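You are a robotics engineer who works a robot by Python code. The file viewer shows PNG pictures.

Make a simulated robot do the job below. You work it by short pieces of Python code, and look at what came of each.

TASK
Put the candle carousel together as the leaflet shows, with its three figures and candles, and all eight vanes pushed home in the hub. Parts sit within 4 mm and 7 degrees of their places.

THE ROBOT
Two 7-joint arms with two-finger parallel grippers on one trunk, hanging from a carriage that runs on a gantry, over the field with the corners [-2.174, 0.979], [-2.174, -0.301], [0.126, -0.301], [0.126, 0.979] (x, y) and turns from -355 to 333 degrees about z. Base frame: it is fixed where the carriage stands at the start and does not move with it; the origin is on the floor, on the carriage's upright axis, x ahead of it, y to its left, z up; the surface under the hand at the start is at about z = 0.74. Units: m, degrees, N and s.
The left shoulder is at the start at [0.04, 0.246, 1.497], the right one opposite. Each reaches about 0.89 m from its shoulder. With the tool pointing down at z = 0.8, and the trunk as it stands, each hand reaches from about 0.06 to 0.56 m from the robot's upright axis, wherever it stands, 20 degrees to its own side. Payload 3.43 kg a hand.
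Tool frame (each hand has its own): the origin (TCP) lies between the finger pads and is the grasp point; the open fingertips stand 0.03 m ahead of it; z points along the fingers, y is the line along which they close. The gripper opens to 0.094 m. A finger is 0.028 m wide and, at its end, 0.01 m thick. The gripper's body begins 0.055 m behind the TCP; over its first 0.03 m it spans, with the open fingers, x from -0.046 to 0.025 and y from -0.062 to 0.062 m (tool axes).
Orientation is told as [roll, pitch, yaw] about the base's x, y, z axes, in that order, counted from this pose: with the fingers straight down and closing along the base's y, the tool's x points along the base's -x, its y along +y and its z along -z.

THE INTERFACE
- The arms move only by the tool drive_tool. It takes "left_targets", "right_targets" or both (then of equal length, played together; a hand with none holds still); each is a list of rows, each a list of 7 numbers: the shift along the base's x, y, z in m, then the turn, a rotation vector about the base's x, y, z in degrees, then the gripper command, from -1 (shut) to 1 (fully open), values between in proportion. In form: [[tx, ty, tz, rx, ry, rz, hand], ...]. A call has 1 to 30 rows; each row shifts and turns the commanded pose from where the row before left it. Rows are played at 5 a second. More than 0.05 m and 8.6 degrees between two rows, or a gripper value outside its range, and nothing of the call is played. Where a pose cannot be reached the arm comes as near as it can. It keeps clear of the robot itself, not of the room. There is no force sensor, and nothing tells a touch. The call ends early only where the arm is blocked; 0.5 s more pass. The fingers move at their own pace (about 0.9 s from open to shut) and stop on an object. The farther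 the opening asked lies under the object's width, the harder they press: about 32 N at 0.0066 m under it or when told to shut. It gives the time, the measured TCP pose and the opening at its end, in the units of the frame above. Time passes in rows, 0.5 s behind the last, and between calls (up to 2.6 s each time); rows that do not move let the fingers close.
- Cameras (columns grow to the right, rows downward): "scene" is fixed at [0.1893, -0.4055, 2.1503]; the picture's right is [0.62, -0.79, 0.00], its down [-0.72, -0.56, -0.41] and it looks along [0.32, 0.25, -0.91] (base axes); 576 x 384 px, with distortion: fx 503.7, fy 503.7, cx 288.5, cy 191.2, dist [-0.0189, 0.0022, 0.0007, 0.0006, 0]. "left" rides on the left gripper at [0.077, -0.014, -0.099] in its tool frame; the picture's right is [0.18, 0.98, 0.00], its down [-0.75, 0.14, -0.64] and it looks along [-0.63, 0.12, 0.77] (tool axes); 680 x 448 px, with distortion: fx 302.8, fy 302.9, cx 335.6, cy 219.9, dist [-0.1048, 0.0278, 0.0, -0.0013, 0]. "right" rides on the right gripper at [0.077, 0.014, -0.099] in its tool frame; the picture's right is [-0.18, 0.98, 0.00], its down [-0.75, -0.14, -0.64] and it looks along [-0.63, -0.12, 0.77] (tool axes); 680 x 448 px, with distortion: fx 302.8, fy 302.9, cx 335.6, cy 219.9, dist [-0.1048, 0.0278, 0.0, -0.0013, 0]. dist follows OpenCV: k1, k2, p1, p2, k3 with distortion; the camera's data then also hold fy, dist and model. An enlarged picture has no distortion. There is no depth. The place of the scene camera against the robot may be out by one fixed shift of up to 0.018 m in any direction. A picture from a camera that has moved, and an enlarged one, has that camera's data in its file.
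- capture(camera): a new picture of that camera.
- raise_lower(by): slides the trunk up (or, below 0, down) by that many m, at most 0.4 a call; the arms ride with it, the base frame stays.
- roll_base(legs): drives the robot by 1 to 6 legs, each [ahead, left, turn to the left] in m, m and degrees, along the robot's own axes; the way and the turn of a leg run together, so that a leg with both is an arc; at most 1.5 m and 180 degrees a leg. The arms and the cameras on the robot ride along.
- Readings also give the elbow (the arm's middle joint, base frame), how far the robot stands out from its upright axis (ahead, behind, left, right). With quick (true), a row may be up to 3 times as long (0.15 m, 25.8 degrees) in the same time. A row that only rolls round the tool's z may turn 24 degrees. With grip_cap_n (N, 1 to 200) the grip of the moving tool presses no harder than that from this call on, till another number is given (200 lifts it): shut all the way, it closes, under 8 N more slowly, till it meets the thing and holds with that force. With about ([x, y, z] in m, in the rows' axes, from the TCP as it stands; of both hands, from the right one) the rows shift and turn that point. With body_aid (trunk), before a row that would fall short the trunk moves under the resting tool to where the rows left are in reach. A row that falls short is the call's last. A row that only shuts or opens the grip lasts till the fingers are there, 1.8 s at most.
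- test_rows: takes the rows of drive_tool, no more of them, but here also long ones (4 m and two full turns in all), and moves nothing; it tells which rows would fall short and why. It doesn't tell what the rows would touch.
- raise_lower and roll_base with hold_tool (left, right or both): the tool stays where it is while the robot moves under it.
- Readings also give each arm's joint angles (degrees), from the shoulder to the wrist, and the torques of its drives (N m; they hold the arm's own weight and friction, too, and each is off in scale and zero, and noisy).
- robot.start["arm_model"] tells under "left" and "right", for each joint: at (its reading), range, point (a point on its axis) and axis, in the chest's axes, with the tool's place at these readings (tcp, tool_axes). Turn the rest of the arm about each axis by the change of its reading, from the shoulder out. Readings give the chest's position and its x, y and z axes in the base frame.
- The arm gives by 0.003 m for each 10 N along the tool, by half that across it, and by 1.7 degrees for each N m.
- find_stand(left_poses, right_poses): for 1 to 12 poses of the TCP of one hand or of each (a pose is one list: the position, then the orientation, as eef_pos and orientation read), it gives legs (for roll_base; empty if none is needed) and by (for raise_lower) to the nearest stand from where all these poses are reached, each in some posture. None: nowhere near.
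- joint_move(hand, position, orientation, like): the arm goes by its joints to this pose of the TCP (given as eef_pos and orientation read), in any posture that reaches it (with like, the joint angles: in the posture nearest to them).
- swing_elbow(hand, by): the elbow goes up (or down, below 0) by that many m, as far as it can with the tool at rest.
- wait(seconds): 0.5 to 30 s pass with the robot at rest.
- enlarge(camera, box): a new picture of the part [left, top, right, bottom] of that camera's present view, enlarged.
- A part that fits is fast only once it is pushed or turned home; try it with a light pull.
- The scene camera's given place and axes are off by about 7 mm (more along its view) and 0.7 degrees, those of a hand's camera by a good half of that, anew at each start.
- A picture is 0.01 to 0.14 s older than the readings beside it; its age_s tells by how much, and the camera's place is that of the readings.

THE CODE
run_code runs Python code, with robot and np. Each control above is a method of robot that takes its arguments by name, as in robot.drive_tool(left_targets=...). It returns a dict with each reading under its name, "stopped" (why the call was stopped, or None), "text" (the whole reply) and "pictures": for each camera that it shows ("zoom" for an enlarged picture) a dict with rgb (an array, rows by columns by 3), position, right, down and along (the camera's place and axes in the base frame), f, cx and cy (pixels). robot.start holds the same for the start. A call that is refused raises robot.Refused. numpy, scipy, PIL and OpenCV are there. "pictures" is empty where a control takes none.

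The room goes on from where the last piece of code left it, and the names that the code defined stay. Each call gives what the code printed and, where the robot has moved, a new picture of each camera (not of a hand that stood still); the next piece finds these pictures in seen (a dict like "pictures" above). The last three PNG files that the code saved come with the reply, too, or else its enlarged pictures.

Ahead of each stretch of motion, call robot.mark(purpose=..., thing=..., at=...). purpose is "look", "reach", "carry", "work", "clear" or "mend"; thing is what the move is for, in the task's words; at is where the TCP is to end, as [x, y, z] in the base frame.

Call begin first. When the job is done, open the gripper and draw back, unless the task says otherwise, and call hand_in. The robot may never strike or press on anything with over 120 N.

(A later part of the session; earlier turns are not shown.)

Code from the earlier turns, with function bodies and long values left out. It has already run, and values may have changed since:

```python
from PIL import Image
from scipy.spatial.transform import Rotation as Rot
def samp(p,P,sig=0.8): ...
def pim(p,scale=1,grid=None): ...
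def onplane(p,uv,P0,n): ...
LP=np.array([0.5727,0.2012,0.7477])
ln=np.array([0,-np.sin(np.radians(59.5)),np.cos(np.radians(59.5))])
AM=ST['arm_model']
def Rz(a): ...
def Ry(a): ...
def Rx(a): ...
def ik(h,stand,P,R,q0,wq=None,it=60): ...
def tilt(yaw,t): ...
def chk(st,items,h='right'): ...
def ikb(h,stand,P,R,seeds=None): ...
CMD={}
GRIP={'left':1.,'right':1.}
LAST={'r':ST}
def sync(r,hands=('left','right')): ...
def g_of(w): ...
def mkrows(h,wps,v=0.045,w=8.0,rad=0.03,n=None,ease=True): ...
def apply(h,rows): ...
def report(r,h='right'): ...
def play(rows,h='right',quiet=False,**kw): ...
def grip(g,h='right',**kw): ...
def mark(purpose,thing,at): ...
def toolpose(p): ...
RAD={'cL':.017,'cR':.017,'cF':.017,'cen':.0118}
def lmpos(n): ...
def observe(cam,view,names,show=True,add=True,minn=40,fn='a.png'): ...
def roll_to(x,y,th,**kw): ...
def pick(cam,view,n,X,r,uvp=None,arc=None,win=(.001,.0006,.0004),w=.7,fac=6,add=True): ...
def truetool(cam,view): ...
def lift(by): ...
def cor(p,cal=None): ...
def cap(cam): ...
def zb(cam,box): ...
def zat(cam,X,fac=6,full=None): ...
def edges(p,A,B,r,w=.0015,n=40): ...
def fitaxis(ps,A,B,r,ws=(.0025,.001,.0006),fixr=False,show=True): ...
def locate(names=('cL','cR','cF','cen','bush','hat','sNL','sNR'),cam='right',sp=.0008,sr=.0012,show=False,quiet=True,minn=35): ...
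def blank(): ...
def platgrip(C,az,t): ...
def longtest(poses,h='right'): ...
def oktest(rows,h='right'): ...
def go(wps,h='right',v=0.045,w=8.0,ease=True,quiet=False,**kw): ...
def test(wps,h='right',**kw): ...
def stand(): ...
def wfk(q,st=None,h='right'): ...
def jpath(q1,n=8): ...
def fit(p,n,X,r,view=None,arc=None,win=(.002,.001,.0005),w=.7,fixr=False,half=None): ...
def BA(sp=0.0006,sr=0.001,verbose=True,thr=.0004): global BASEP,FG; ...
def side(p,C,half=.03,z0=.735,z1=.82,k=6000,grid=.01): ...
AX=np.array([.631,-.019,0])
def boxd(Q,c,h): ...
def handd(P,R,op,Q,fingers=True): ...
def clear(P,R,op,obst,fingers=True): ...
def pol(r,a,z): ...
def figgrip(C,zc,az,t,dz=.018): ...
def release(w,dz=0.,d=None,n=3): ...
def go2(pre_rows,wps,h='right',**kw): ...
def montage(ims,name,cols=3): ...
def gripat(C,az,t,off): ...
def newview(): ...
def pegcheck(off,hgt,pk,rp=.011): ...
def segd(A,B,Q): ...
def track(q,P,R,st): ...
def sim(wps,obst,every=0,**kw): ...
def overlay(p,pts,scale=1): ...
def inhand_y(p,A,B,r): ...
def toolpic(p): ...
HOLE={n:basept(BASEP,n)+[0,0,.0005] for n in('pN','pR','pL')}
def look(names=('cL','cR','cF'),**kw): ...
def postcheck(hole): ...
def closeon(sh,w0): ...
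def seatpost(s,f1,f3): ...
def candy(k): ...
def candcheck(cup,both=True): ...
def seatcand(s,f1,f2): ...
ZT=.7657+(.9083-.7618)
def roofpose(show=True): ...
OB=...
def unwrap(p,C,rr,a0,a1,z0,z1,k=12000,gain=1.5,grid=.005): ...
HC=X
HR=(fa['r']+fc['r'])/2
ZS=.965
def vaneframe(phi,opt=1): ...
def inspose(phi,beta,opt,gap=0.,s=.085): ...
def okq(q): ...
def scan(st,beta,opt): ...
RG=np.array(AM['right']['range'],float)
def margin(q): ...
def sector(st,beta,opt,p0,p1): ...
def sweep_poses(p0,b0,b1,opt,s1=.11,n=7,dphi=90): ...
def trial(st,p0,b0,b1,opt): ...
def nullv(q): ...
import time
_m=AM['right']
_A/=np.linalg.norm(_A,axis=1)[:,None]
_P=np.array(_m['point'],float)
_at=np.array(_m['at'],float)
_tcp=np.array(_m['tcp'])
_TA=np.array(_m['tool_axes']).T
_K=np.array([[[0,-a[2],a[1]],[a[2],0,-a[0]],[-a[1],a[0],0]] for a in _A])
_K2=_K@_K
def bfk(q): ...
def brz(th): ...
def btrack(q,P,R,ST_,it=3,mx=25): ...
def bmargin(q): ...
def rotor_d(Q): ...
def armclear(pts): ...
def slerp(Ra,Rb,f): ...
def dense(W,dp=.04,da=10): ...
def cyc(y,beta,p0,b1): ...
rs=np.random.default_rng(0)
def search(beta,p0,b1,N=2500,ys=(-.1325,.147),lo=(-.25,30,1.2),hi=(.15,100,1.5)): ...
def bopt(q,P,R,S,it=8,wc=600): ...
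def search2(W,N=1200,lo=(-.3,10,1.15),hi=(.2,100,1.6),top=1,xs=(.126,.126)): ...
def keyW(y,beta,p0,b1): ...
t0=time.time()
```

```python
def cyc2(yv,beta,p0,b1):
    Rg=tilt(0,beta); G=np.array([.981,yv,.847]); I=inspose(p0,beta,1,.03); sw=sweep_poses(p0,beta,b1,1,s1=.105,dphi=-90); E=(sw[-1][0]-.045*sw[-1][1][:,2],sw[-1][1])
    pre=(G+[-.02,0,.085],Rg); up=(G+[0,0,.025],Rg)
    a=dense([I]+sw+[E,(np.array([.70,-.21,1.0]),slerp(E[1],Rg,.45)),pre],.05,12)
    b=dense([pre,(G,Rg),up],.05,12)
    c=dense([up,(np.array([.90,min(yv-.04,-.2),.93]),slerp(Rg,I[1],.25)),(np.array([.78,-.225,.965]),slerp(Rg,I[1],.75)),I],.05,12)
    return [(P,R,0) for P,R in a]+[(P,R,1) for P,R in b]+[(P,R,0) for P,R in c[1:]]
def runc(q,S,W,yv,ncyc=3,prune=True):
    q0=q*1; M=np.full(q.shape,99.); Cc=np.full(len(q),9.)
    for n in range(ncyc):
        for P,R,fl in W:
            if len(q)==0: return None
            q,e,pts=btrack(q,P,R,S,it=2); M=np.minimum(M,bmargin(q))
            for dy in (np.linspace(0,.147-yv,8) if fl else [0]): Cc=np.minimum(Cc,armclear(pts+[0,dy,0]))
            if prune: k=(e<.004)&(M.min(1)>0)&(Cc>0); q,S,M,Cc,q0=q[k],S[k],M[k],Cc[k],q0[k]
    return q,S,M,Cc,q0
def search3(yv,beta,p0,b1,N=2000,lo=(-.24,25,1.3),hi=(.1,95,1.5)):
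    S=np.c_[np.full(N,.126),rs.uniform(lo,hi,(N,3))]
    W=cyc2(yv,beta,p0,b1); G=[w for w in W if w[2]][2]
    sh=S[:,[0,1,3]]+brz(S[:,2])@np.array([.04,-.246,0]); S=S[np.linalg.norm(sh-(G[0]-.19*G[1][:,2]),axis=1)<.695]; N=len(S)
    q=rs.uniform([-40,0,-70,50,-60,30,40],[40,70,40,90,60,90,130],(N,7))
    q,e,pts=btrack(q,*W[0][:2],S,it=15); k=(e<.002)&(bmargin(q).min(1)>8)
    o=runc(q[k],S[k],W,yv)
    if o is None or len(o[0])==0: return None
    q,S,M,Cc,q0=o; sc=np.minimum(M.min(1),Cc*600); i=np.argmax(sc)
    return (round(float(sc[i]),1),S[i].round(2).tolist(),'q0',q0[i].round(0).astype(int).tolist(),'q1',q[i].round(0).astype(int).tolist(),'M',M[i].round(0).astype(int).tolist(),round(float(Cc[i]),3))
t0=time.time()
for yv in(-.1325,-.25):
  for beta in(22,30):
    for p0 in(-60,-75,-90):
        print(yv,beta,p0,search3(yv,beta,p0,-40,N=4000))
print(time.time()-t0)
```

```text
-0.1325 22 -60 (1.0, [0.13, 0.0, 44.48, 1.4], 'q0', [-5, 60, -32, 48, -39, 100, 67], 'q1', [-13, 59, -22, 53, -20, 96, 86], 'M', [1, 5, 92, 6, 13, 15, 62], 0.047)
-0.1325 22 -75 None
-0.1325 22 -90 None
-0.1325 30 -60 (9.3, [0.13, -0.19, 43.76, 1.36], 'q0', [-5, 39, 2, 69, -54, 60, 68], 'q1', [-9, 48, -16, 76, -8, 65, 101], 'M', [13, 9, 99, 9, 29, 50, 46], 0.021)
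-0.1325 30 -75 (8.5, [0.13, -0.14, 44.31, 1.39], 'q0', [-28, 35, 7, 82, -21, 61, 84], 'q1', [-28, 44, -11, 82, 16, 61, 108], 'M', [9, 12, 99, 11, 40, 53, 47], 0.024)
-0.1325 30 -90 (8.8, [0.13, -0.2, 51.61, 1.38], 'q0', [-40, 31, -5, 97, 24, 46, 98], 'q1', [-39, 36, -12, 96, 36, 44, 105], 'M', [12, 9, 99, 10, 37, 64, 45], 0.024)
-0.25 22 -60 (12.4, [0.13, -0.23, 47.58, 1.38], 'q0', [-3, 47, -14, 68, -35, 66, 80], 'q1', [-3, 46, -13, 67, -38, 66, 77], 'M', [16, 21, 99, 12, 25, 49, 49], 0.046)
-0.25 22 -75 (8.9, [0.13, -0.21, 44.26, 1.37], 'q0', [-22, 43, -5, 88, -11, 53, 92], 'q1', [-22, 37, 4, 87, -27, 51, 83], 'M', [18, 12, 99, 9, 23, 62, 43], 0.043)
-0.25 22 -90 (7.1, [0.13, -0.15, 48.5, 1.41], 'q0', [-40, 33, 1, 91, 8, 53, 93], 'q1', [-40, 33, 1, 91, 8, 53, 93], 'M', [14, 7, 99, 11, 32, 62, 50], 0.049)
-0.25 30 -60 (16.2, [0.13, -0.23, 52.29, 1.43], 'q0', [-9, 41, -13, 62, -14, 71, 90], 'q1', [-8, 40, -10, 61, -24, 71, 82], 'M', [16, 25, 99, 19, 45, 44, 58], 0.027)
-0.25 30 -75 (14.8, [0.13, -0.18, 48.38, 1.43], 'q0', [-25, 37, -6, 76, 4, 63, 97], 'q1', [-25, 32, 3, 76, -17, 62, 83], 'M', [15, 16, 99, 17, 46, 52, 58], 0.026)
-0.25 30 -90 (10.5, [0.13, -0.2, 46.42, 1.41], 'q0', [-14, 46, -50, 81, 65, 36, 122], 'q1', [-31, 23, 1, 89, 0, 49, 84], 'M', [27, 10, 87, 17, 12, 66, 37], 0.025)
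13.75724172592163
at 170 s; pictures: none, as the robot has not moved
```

```python
print(OB)
OB2={'shaft':(pol(0,0,.9),pol(0,0,.977),.004),'bush':(pol(0,0,.91),pol(0,0,.925),.013),'leaf':OB['leaf']}
for n,a in(('pL',70.8),('pN',190.8),('pR',310.8)): OB2[n]=(pol(.084,a,.78),pol(.084,a,.895),.018)
for n in('cL','cR','cF'): c=lmpos(n); OB2[n]=(np.r_[c[:2],.77],np.r_[c[:2],.85],.007)
HG=np.array([.3928,.0293,.7725])
for yaw in(32.7,-12.3):
    Rh_=tilt(yaw,0)
    w1=[((.6315,-.0199,.958),None,g_of(.045),.008),((.585,-.032,.985),None,g_of(.06)),((.43,.015,.93),Rh_,1.),(HG+[0,0,.045],Rh_,1.),(HG,Rh_,1.,.025)]
    GRIP['right']=g_of(.04); sim(w1,OB2,every=3); GRIP['right']=-1.
```

```text
{'shaft': (array([ 0.631, -0.019,  0.82 ]), array([ 0.631, -0.019,  0.979]), 0.004), 'rboss': (array([ 0.631, -0.019,  0.906]), array([ 0.631 , -0.019 ,  0.9065]), 0.017), 'pL': (array([0.6586, 0.0601, 0.7657]), array([0.6586, 0.0601, 0.9057]), 0.009), 'pN': (array([ 0.5485, -0.0349,  0.7657]), array([ 0.5485, -0.0349,  0.9057]), 0.009), 'pR': (array([ 0.6859, -0.0828,  0.7657]), array([ 0.6859, -0.0828,  0.9057]), 0.009), 'vanes': (array([0.975, 0.15 , 0.855]), array([ 0.975, -0.135,  0.855]), 0.027), 'leaf': (array([0.573, 0.2  , 0.745]), array([0.573, 0.355, 1.01 ]), 0.003)}
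0 [-1, 53, -29, 84, -56, -34, 101] [ 0.48 -0.23  1.36]
3 [-13, 56, -29, 102, -51, -40, 106] [ 0.46 -0.27  1.37]
6 [-16, 48, -42, 101, -32, -50, 89] [ 0.42 -0.25  1.33]
9 [-10, 34, -53, 75, -15, -41, 75] [ 0.39 -0.19  1.28]
12 rows; end q [-7, 29, -55, 65, -13, -36, 72] elbow [ 0.38 -0.17  1.27] {'shaft:fing': (16, 0), 'bush:tip': (7, 0), 'pL:tip': (42, 0), 'pN:tip': (16, 4), 'pR:tip': (39, 0)}
every row is in reach
0 [-1, 53, -29, 84, -56, -34, 101] [ 0.48 -0.23  1.36]
3 [-14, 56, -26, 101, -53, -40, 116] [ 0.46 -0.27  1.37]
6 [-22, 46, -30, 104, -39, -52, 128] [ 0.4  -0.26  1.33]
9 [-16, 34, -44, 83, -17, -46, 114] [ 0.37 -0.21  1.29]
12 [-11, 27, -47, 65, -12, -37, 110] [ 0.36 -0.17  1.26]
13 rows; end q [-11, 27, -47, 65, -12, -37, 110] elbow [ 0.36 -0.17  1.26] {'shaft:fing': (16, 0), 'bush:tip': (7, 0), 'pL:tip': (42, 0), 'pN:tip': (22, 4), 'pR:tip': (39, 0)}
every row is in reach
at 170 s; pictures: scene
```

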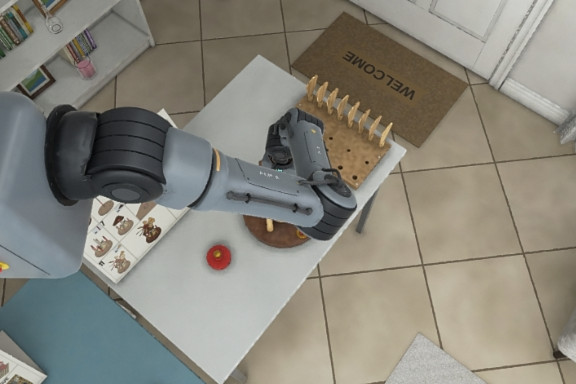

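```python
mark('clear','bush',(.6315,-.0199,.9557))
play(release(.04,.005),quiet=True)
Rh_=tilt(32.7,0)
mark('reach','hub',HG)
go([((.6315,-.0199,.962),None,g_of(.045),.012),((.585,-.034,.99),None,g_of(.06)),((.43,.015,.935),Rh_,1.),(HG+[0,0,.045],Rh_,1.),(HG+[0,0,.002],Rh_,1.,.022)])
P,R=look(('cL','cR','sNL','sNR'))
IMS=[]; pr=cap('right'); pz=zat('right',HC,2.2)
f=fit(pz,'hubtop',HC,HR)
print('hub in tool',(f['C']-P)@R)
montage([pim(pr),pim(pz)]+IMS,'a.png',3)
```

```text
t173.0 right [0.3934 0.0308 0.7744] [0.3, 0.1, 32.6] open 0.0941 | meas-cmd mm [ 0.6  1.5 -0.1] deg [ 0.2  0.2 -0.1] | q [-7, 29, -55, 66, -13, -36, 73] elb [ 0.38 -0.16  1.27] chest z 1.5748 
view 61 ['cR', 'sNR'] maxres mm 0.16 tool [0.3928 0.0315 0.774 ] [ 0.26 -0.11 32.5 ] tool-cmd mm [-0.05  2.21 -0.54]
right hubtop [0.3924 0.03   0.759 ] 0.03488 77 0.052
hub in tool [ 0.0011 -0.0011  0.0149]
at 173 s; pictures: scene, right, a.png
```

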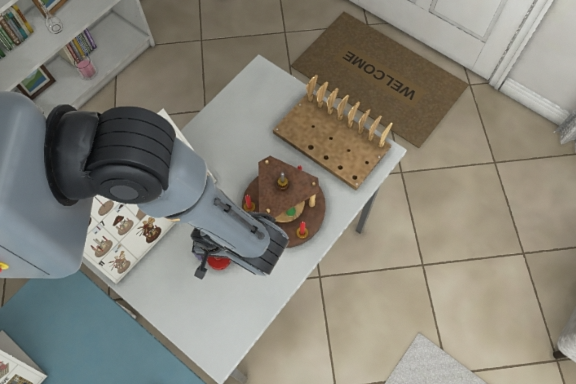

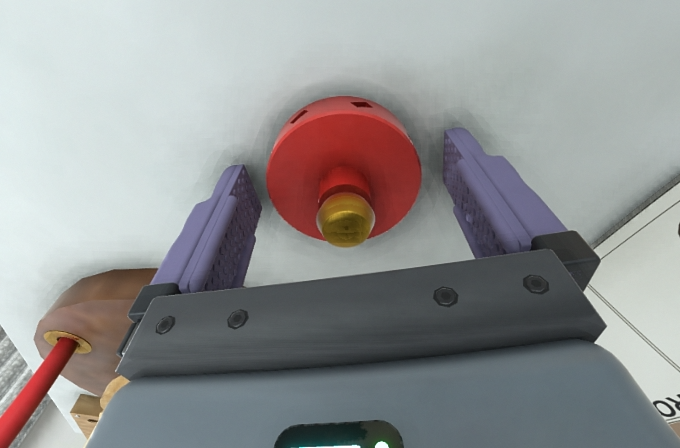

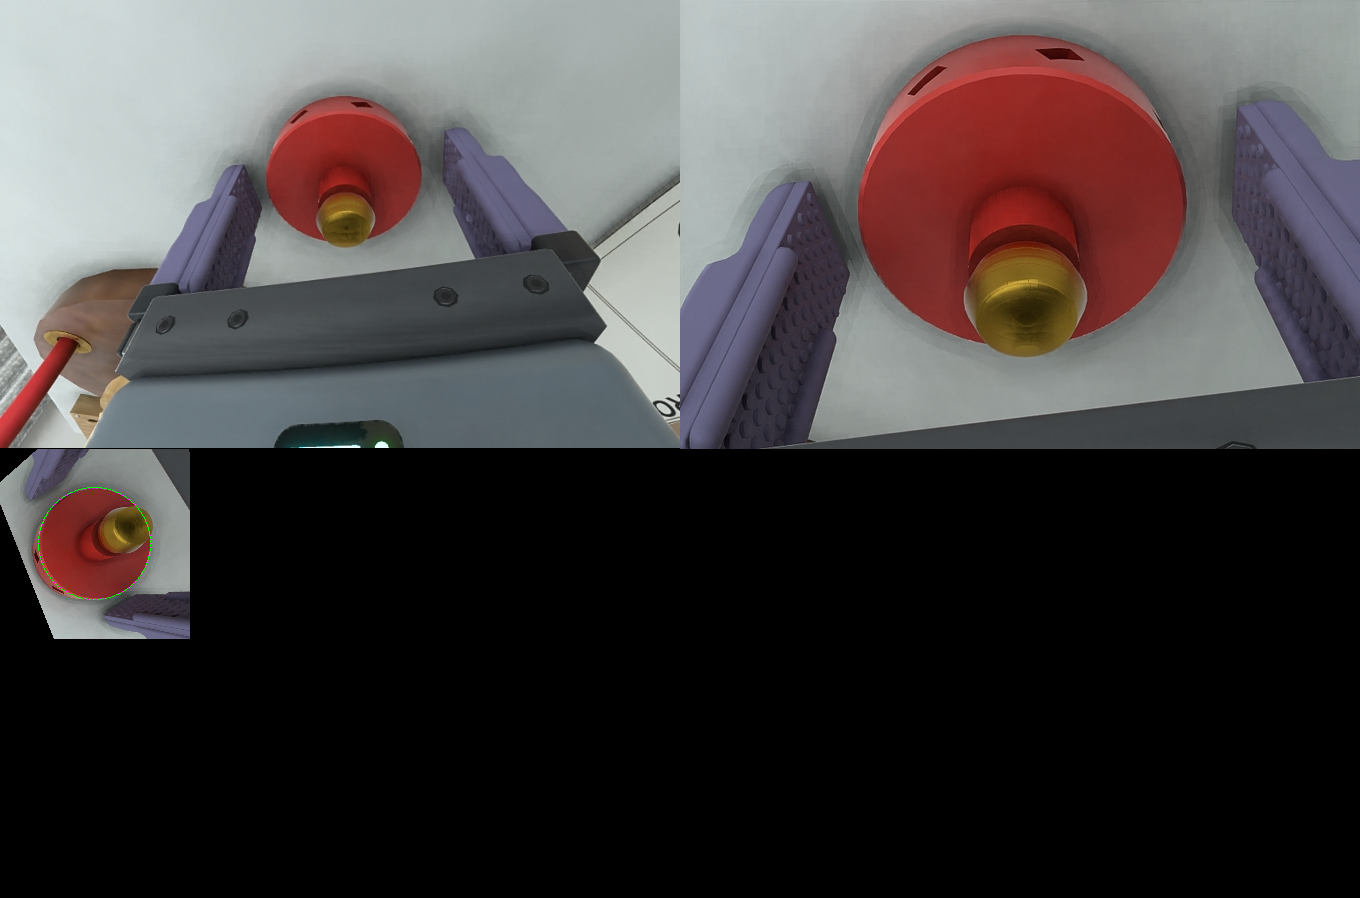

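```python
IMS=[]; newview()
fs_=cap('scene')
for n in('cL','cR','cF','hole','sNL','sFL','sFR','sNR'):
    try:
        X=lmpos(n); p=zat('scene',X,6,fs_); f=fit(p,n,X,RAD[n]); print('   d mm',((f['C']-X)*1e3).round(2))
    except Exception as e: print(n,e)
pTop=zat('scene',pol(0,0,.95),6,fs_)
f=fit(pTop,'shafttop',(.631,-.0192,.979),.0036,win=(.0015,.001)); f=fit(pTop,'bush',(.631,-.0192,.935),.012,win=(.0015,.001))
montage(IMS,'a.png',10)
pRack=zb('scene',[290,65,410,145]); pRack2=zb('scene',[320,100,416,164])
montage([pim(pTop,1.5),pim(pRack,1.5)],'b.png',2)
```

```text
scene cL [0.5644 0.0579 0.767 ] 0.01702 64 0.074
   d mm [ 0.02 -0.05  0.  ]
scene cR [ 0.5976 -0.1157  0.767 ] 0.01687 76 0.071
   d mm [ 0.01 -0.05  0.  ]
scene cF [0.731  0.0002 0.767 ] 0.01768 39 0.241
   d mm [-0.33  0.35  0.  ]
scene hole [0.8401 0.0385 0.7617] 0.00872 82 0.1
   d mm [-0.16  0.2   0.  ]
scene sNL [0.8255 0.1636 0.763 ] 0.0031 86 0.079
   d mm [ 0.12 -0.06  0.  ]
scene sFL [0.9458 0.1638 0.7628] 0.00299 82 0.118
   d mm [-0.05  0.14  0.  ]
scene sFR [ 0.9459 -0.1493  0.7623] 0.0031 84 0.118
   d mm [ 0.37 -0.11  0.  ]
scene sNR [ 0.8254 -0.1493  0.7629] 0.0031 83 0.091
   d mm [0.16 0.06 0.  ]
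scene shafttop [ 0.6305 -0.0188  0.979 ] 0.00325 57 0.163
scene bush [ 0.6302 -0.0197  0.935 ] 0.01298 76 0.082
at 173 s; pictures: a.png, b.png
```

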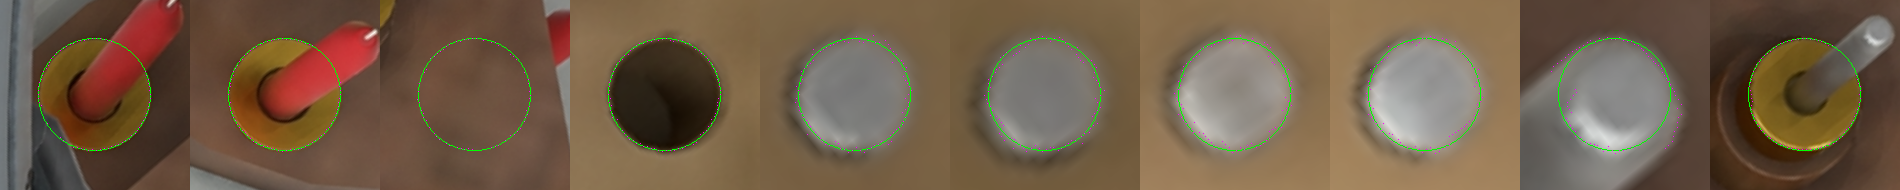

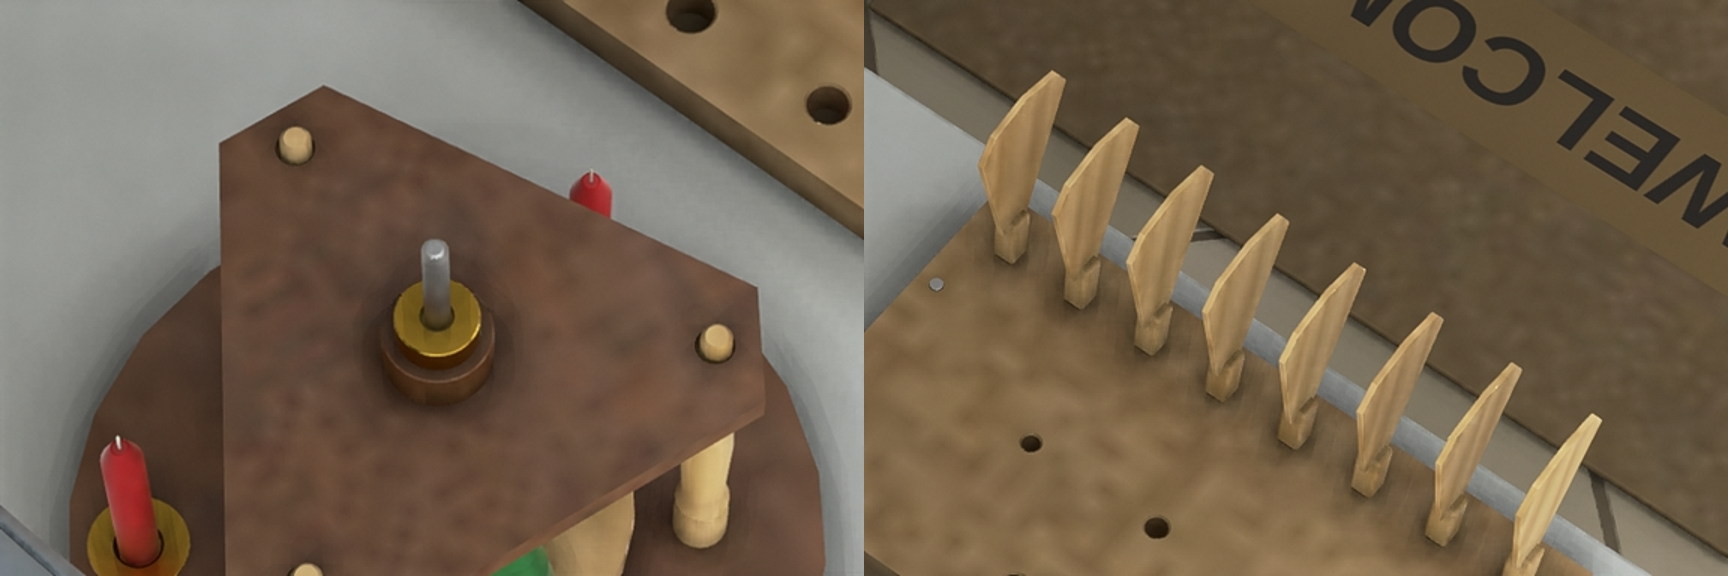

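```python
mark('reach','hub',HG)
r=closeon((-.0004,-.0015,-.0015),.085)
newview(); IMS=[]
pz=zat('right',HC,2.2); pHubG=pz; tp=toolpic(pz); 
fh=fit(tp,'hubtop',(0,0,.0135),HR)
P0=CMD['right'][0]; RHP=tilt(47.5,0); TOP=np.array([.631,-.0192,1.024])
w=[(P0+[0,0,.03],None,None,.025),((.45,.02,.99),tilt(40,0)),((.56,0,1.035),RHP),(TOP,RHP,None,.035)]
sim(w,OB2,every=3)
montage([pim(pz)]+IMS,'a.png',3)
```

```text
t174.3 right [0.3931 0.0287 0.7727] [0.3, 0.1, 32.6] open 0.0696 | meas-cmd mm [ 0.7  0.9 -0.3] deg [ 0.2  0.2 -0.1] | q [-7, 29, -55, 65, -13, -36, 73] elb [ 0.38 -0.16  1.27] chest z 1.5748 
right hubtop [-0.0011 -0.0002  0.0135] 0.03481 68 0.082
0 [-8, 31, -55, 68, -13, -38, 73] [ 0.38 -0.17  1.27]
3 [-13, 45, -47, 96, -27, -49, 82] [ 0.41 -0.24  1.32]
6 [-14, 55, -33, 113, -56, -49, 100] [ 0.45 -0.27  1.37]
9 [-5, 62, -27, 105, -65, -36, 93] [ 0.49 -0.26  1.4 ]
12 rows; end q [-2, 61, -27, 97, -65, -32, 87] elbow [ 0.5  -0.26  1.4 ] {'shaft:tip': (14, 11), 'bush:tip': (56, 11)}
every row is in reach
at 174 s; pictures: scene, right, a.png
```

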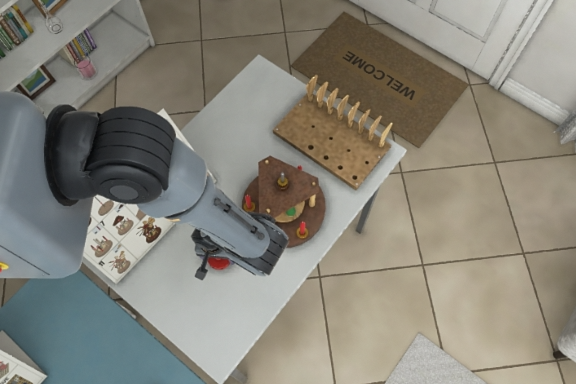

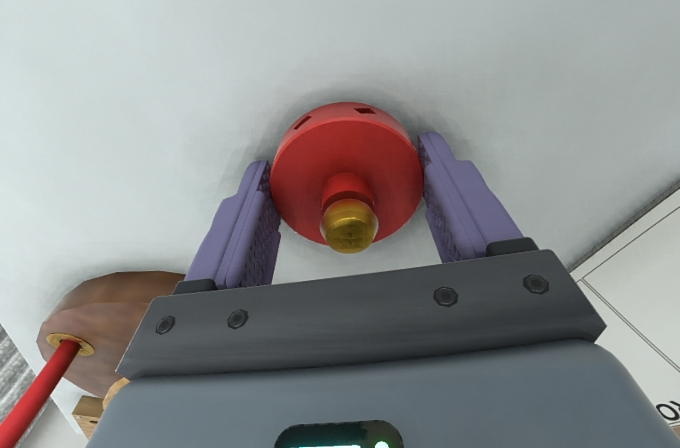

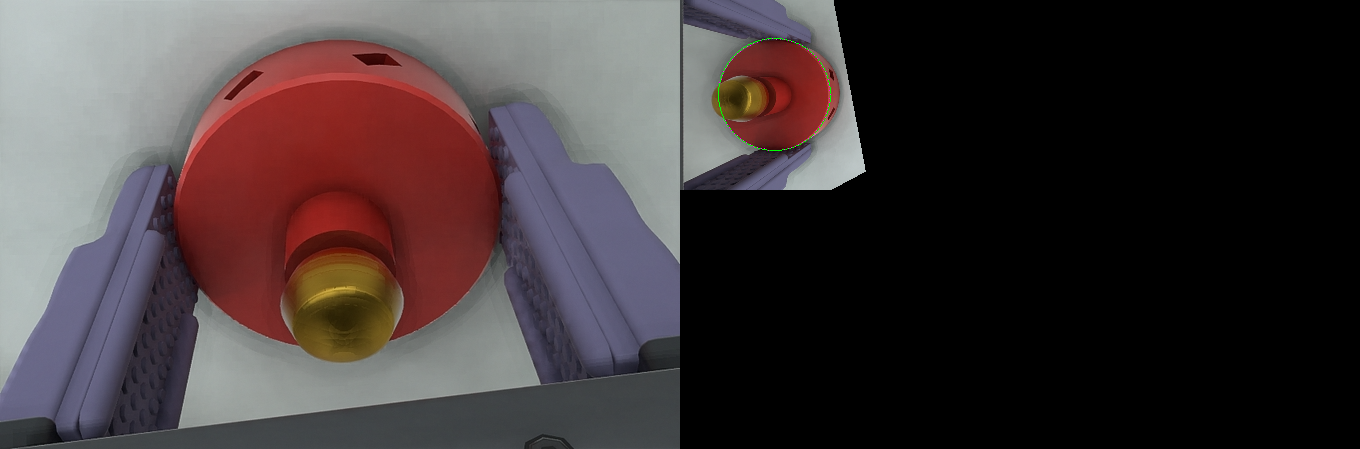

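```python
mark('carry','hub',TOP)
go(w)
P,R=look(('cL','cR','cF','sNL','sNR','sFL','sFR','hole'))
pr=cap('right'); pz=zb('right',[200,60,509,264]); pHubH=pz; tp=toolpic(pz); IMS=[]
fit(tp,'top far',(0,0,.0135),HR,arc=(110,250),fixr=True,win=(.0015,.0007))
fit(tp,'bottom near',(0,0,.032),HR,arc=(-60,60),fixr=True,win=(.0015,.0007))
fit(tp,'topface near',(0,0,.0125),HR-.001,arc=(-70,70),fixr=True,win=(.0005,.0004))
montage([pim(pr),pim(pz),montage and Image.new('RGB',(8,8))][:2]+IMS,'a.png',2)
```

```text
t177.1 right [ 0.6313 -0.0185  1.023 ] [0.1, 0.2, 47.3] open 0.0696 | meas-cmd mm [ 0.3  0.7 -1. ] deg [-0.1  0.2 -0.2] | q [0, 62, -28, 97, -65, -32, 88] elb [ 0.5  -0.25  1.4 ] chest z 1.5742 
view 64 ['cL', 'sNR', 'sFL', 'sFR'] maxres mm 0.33 tool [ 0.6307 -0.0194  1.0247] [ 0.11  0.16 47.45] tool-cmd mm [-0.31 -0.15  0.72]
right top far [-0.001  -0.0002  0.0135] 0.03484 66 0.051
right bottom near [-0.0013 -0.0003  0.032 ] 0.03484 90 0.044
right topface near [0.0002 0.0003 0.0125] 0.03384 55 0.045
at 177 s; pictures: scene, right, a.png
```

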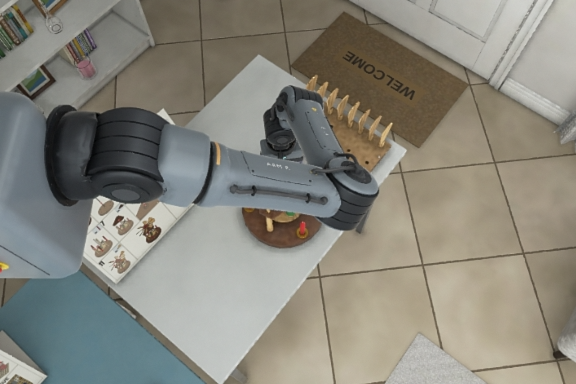

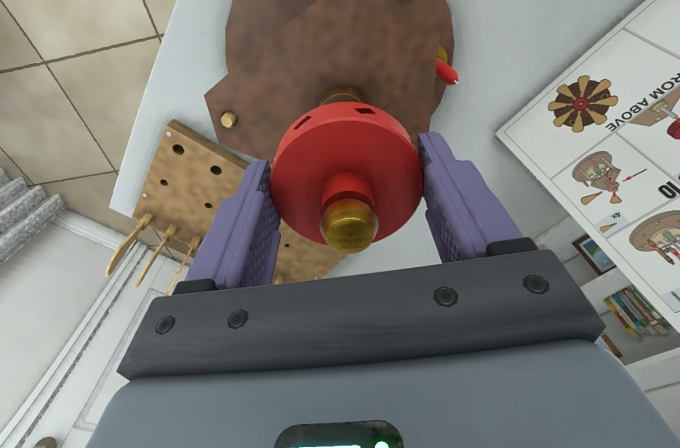

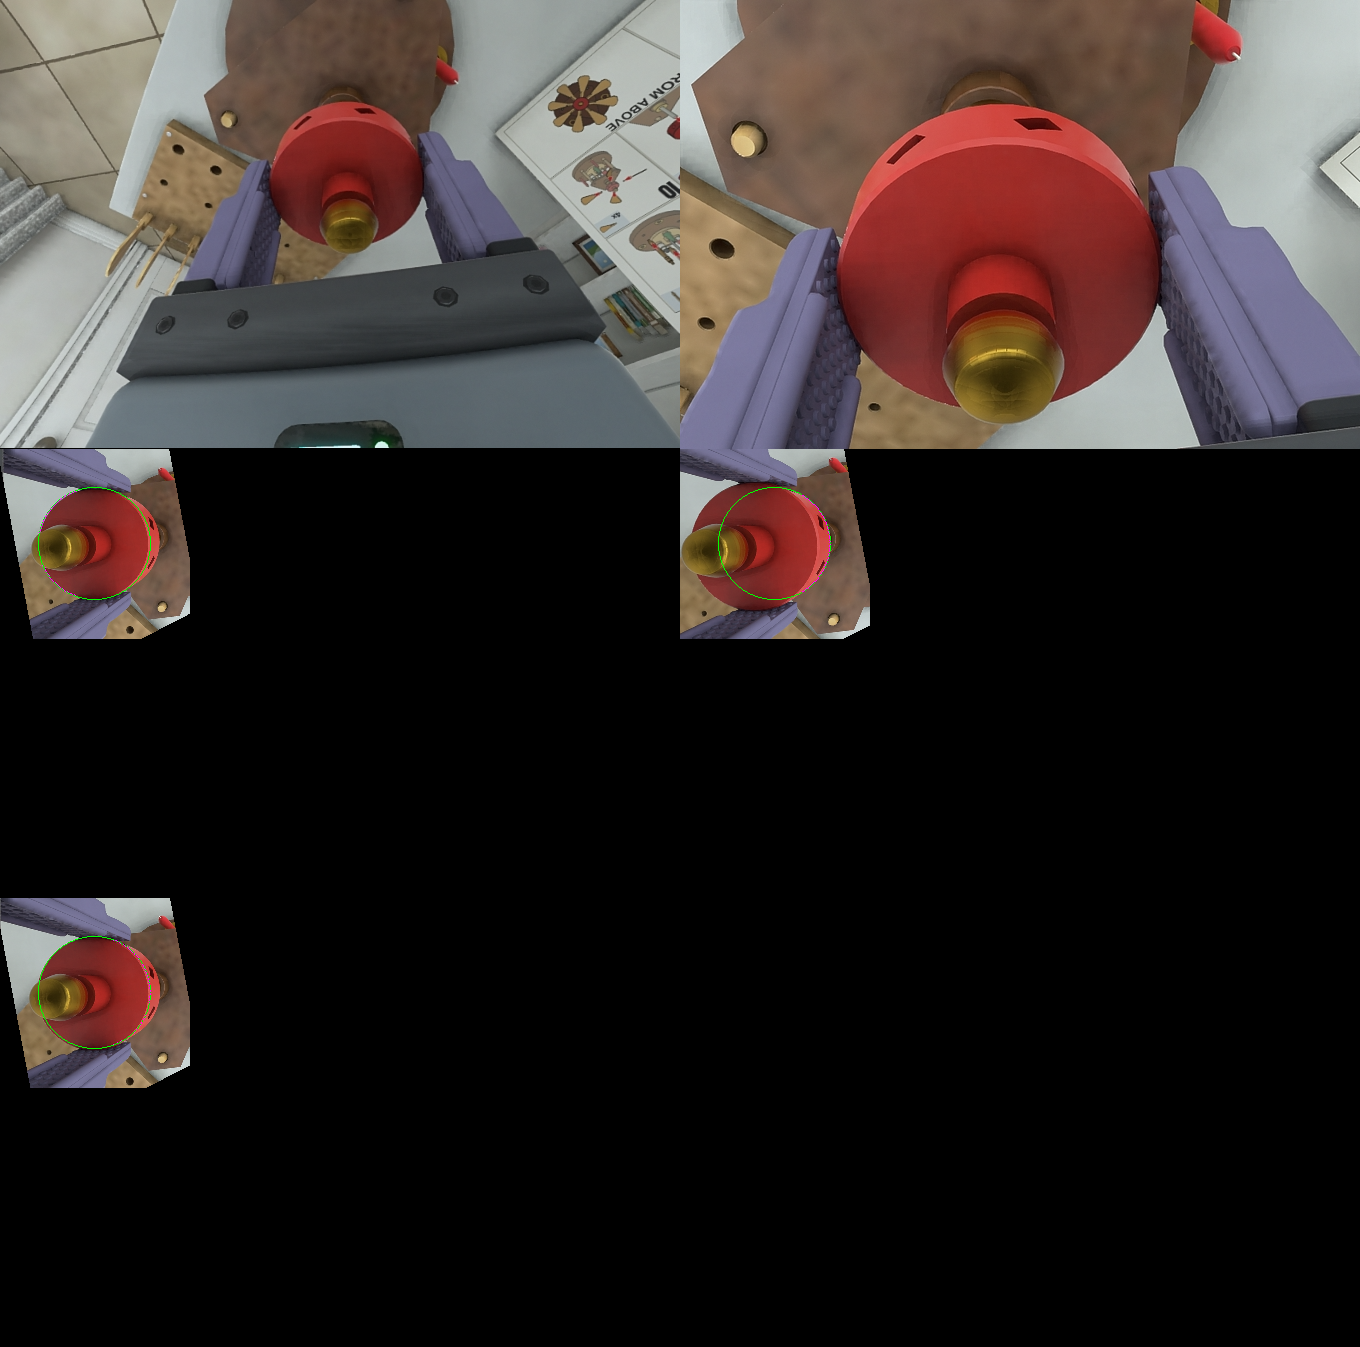

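```python
IMS=[]; print(HOLE,ZT)
pz=zat('right',pol(0,0,.92),5,pr)
fit(pz,'boss foot',pol(0,0,.9065),.017,arc=(170,280),fixr=True,win=(.0015,.0007))
fit(pz,'boss top',pol(0,0,.922),.017,arc=(170,280),fixr=True,win=(.0015,.0007))
pz2=zat('right',pol(.084,310.8,.912),6,pr)
fit(pz2,'peg',pol(.084,310.8,.912),.004,win=(.0015,.0007))
fit(pz2,'peghole',pol(.084,310.8,.9065),.006,win=(.0015,.0007))
pl=zb('right',[530,130,680,229]); pl2=zb('right',[510,55,680,167])
montage(IMS,'a.png',4); montage([pim(pz),pim(pz2),pim(pl).rotate(130,expand=False),pim(pl2).rotate(130)],'b.png',2)
```

```text
{'pN': array([ 0.5485, -0.0349,  0.7657]), 'pR': array([ 0.6859, -0.0828,  0.7657]), 'pL': array([0.6586, 0.0601, 0.7657])} 0.9122
right boss foot [ 0.6311 -0.0192  0.9065] 0.017 76 0.084
right boss top [ 0.6315 -0.0191  0.922 ] 0.017 61 0.035
right peg [ 0.6865 -0.0835  0.912 ] 0.00386 56 0.063
right peghole [ 0.6854 -0.0825  0.9065] 0.00554 42 0.126
at 177 s; pictures: a.png, b.png
```

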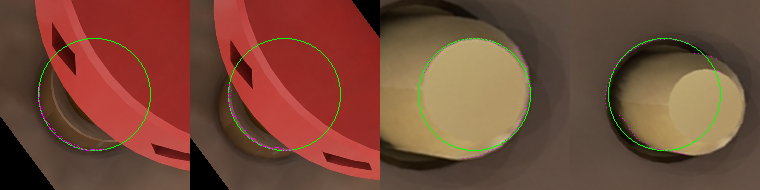

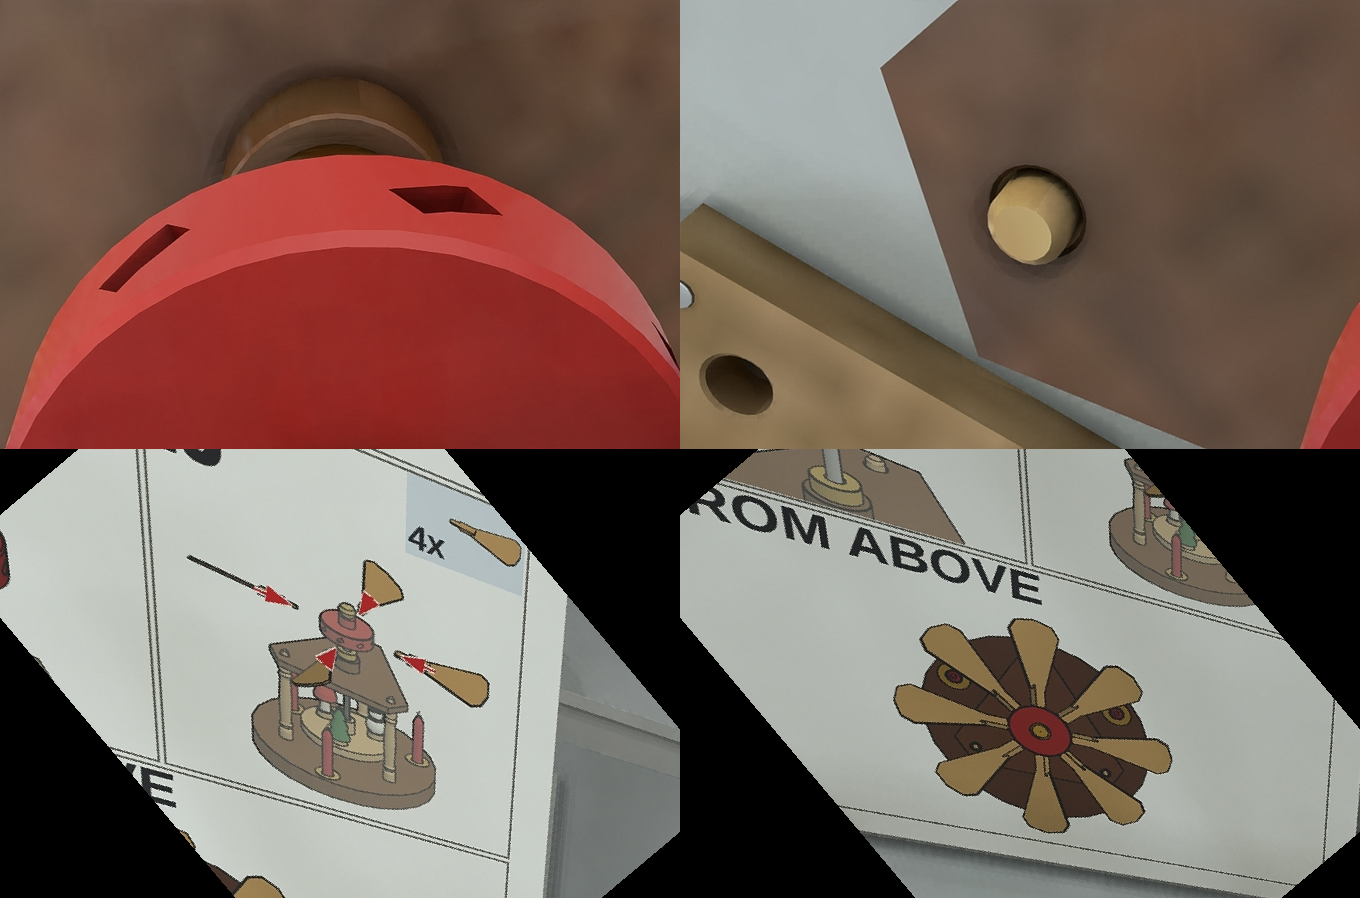

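```python
mark('carry','hub',(.6305,-.0196,1.003))
tq0=np.array(LAST['r']['right_joint torques'])
r=go([((.6305,-.0196,1.016),None,None,.008),((.6305,-.0196,1.003),None,None,.005)])
print(tq0,r['right_joint torques'])
P,R=look(('cL','cR','cF','sNL','sNR','sFL','sFR','hole'))
pz=zb('right',[200,60,509,264]); tp=toolpic(pz); IMS=[]
fit(tp,'top far',(0,0,.0135),HR,arc=(110,250),fixr=True,win=(.0015,.0007))
fit(tp,'bottom near',(0,0,.032),HR,arc=(-60,60),fixr=True,win=(.0015,.0007))
fit(pz,'boss foot',pol(0,0,.9065),.017,arc=(150,300),fixr=True,win=(.0015,.0007))
montage([pim(pz)],'a.png',2)
```

```text
t178.5 right [ 0.6308 -0.0189  1.0036] [0.0, 0.2, 47.3] open 0.0696 | meas-cmd mm [0.3 0.7 0.6] deg [-0.1  0.1 -0.2] | q [0, 60, -30, 94, -62, -32, 84] elb [ 0.5  -0.25  1.39] chest z 1.5742 
[ 8.77 12.89  6.38  5.09  0.01 -0.02 -0.27] [9.45, 12.84, 6.87, 5.12, -0.02, -0.03, -0.29]
view 65 ['sNR', 'sFR'] maxres mm 0.19 tool [ 0.6299 -0.0189  1.004 ] [ 0.01  0.21 47.43] tool-cmd mm [-0.63  0.7   1.03]
right top far [-0.001  -0.0002  0.0135] 0.03484 61 0.05
right bottom near [-0.0013 -0.0003  0.032 ] 0.03484 90 0.039
right boss foot [ 0.6308 -0.019   0.9065] 0.017 47 0.067
at 179 s; pictures: scene, right, a.png
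```

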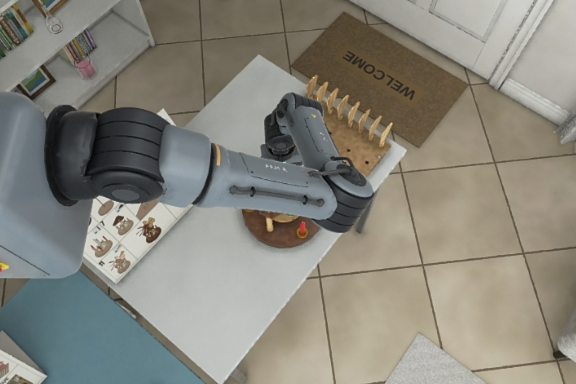

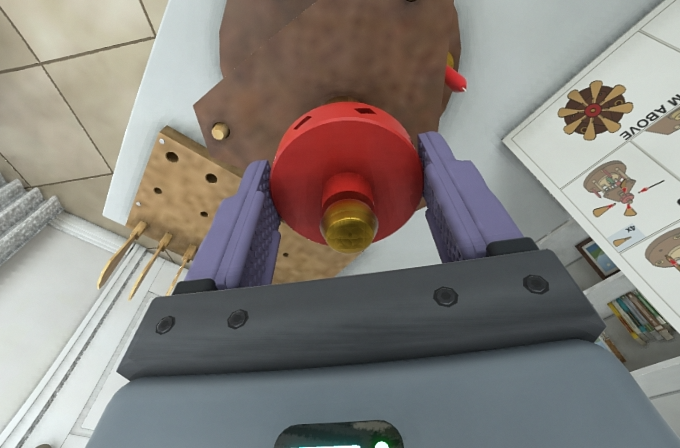

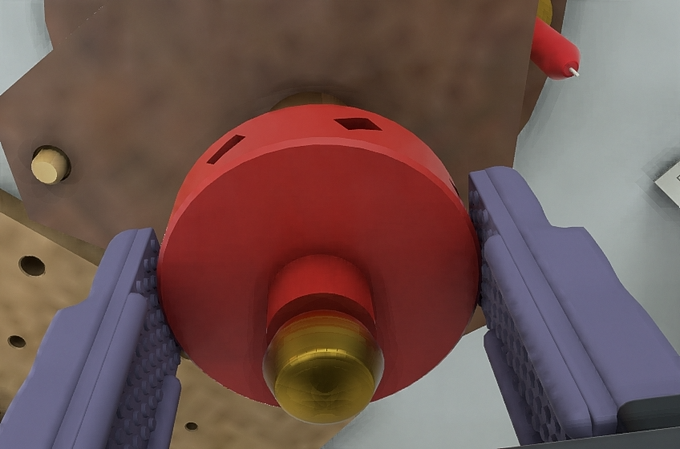

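```python
mark('work','hub',(.6305,-.0196,.982))
t4=LAST['r']['right_joint torques'][3]
for dz in(.014,.005,.005,.004):
    r=go([(CMD['right'][0]-[0,0,dz],None,None,.007)])
    F=(t4-r['right_joint torques'][3])/.35; print(r['right_joint torques'],'F',round(F,1))
    if F>2.5: break
blank()
```

```text
t179.6 right [ 0.631  -0.0192  0.9891] [0.1, 0.1, 47.3] open 0.0696 | meas-cmd mm [0.5 0.4 0.1] deg [-0.   0.1 -0.2] | q [0, 58, -31, 91, -60, -33, 82] elb [ 0.5  -0.24  1.38] chest z 1.5742 
[9.55, 12.71, 6.35, 5.24, -0.01, -0.1, -0.3] F -0.3
t180.5 right [ 0.6327 -0.0182  0.9885] [0.1, 0.1, 47.3] open 0.0696 | meas-cmd mm [2.2 1.4 4.5] deg [-0.   0.1 -0.2] | q [0, 58, -31, 91, -60, -33, 81] elb [ 0.5  -0.24  1.38] chest z 1.5744 
[7.22, 10.14, 4.47, 3.33, 0.02, -0.17, -0.23] F 5.1
at 181 s; pictures: scene, right, z.png
```

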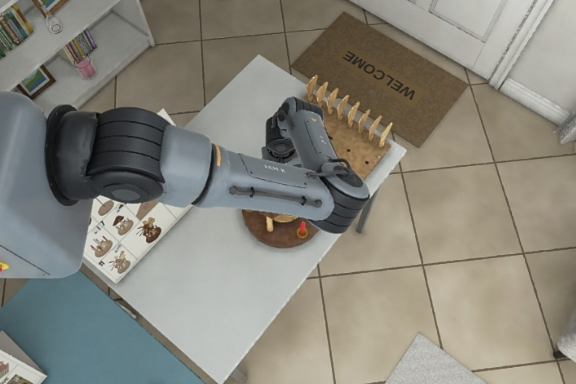

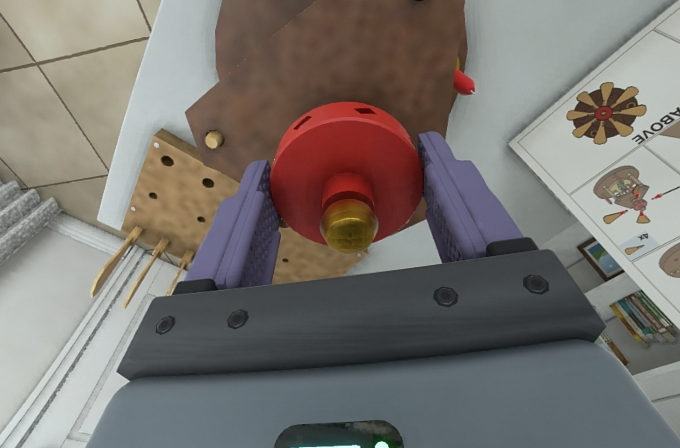

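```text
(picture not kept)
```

```python
N_=('cL','cR','cF','sNL','sNR','sFL','sFR','hole')
P,R=look(N_)
mark('work','hub',(.6305,-.0196,.988))
r=play([[-.0024,-.0012,-.003,0,0,0,-1.]]); print(r['right_joint torques'])
P,R=look(N_)
blank()
```

```text
view 66 ['sNL', 'sNR', 'sFL', 'sFR', 'hole'] maxres mm 0.42 tool [ 0.6322 -0.0192  0.9884] [ 0.01 -0.06 47.36] tool-cmd mm [1.7  0.35 4.42]
t181.1 right [ 0.631  -0.018   0.9872] [-0.2, -0.2, 47.3] open 0.0696 | meas-cmd mm [2.9 2.8 6.2] deg [ 0.  -0.3 -0.2] | q [0, 58, -31, 91, -59, -33, 81] elb [ 0.5  -0.24  1.38] chest z 1.5744 
[5.16, 10.3, 3.43, 2.88, 0.08, 0.08, -0.31]
view 67 ['sNL', 'sNR', 'sFR', 'hole'] maxres mm 0.29 tool [ 0.6311 -0.0195  0.9878] [-0.08 -0.2  47.43] tool-cmd mm [3.03 1.3  6.76]
at 181 s; pictures: scene, z.png
```

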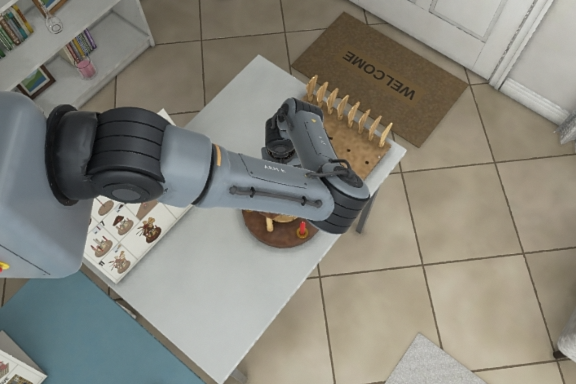

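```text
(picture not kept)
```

```python
mark('work','hub',(.631,-.0192,.989))
d=np.array([.6316,-.019,.9915])-CMD['right'][0]
r=play([[*(d/2),0,0,0,-1.]]*2); print(r['right_joint torques'])
P,R=look(N_)
blank()
```

```text
t181.8 right [ 0.6323 -0.0189  0.9927] [-0.1, 0.3, 47.3] open 0.0696 | meas-cmd mm [0.7 0.1 1.2] deg [-0.3  0.1 -0.2] | q [0, 58, -30, 92, -61, -33, 82] elb [ 0.5  -0.24  1.38] chest z 1.574 
[9.04, 12.49, 6.9, 5.48, -0.11, 0.03, -0.28]
view 68 ['cL', 'sNL', 'sNR', 'sFR'] maxres mm 0.32 tool [ 0.6317 -0.0189  0.9927] [-0.02  0.19 47.43] tool-cmd mm [0.07 0.15 1.18]
at 182 s; pictures: scene, right, z.png
```

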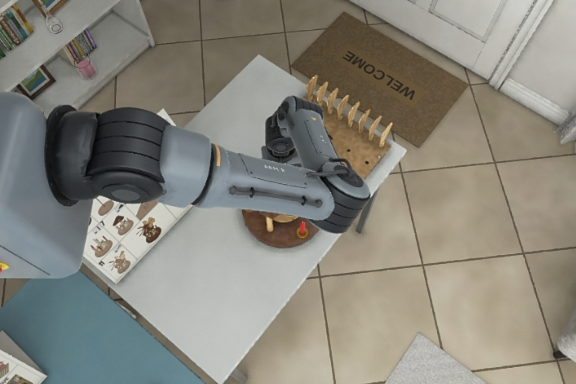

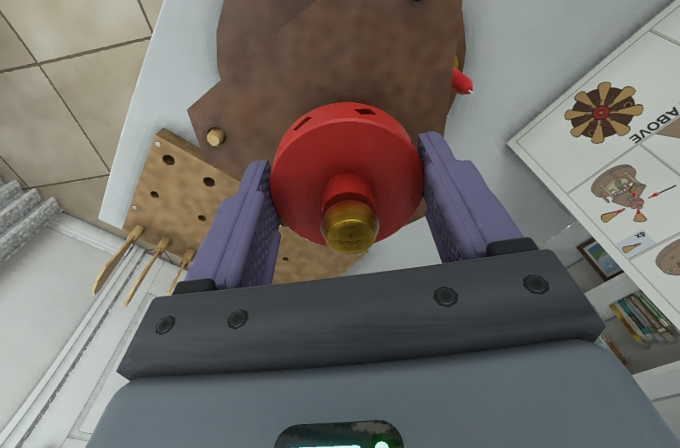

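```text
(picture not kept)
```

```python
print(LP,ln)
pr=cap('right')
def leafrect(p,box=None,k=None,n=900):
    q=cor(p); H,W=p['rgb'].shape[:2]; ex=np.array([1.,0,0]); nn=np.array(ln)/np.linalg.norm(ln); ey=np.cross(nn,ex); ey*=np.sign(ey[2]); ex=np.cross(ey,nn); ex*=np.sign(ex[0])
    C=np.array([onplane(p,uv,LP,nn) for uv in((0,0),(W,0),(0,H),(W,H))]); a=(C-LP)@ex; b=(C-LP)@ey
    box=box or (a.min(),a.max(),b.min(),b.max()); k=k or n/max(box[1]-box[0],box[3]-box[2])
    A,B=np.meshgrid(np.arange(box[0],box[1],1/k),np.arange(box[3],box[2],-1/k)); print(np.round(box,3),k)
    return Image.fromarray(np.nan_to_num(samp(p,LP+A[...,None]*ex+B[...,None]*ey,.1)).astype(np.uint8))
pl=zb('right',[567,165,680,239]); pl2=zb('right',[567,225,680,299]); pl3=zb('right',[567,100,680,174])
montage([leafrect(pl),leafrect(pl2)],'a.png',2)
```

```text
[0.5727 0.2012 0.7477] [ 0.     -0.8616  0.5075]
[-0.097  0.025  0.06   0.188] 7064.130246510488
[-0.062  0.067  0.116  0.231] 6984.7232496810675
at 182 s; pictures: a.png
```

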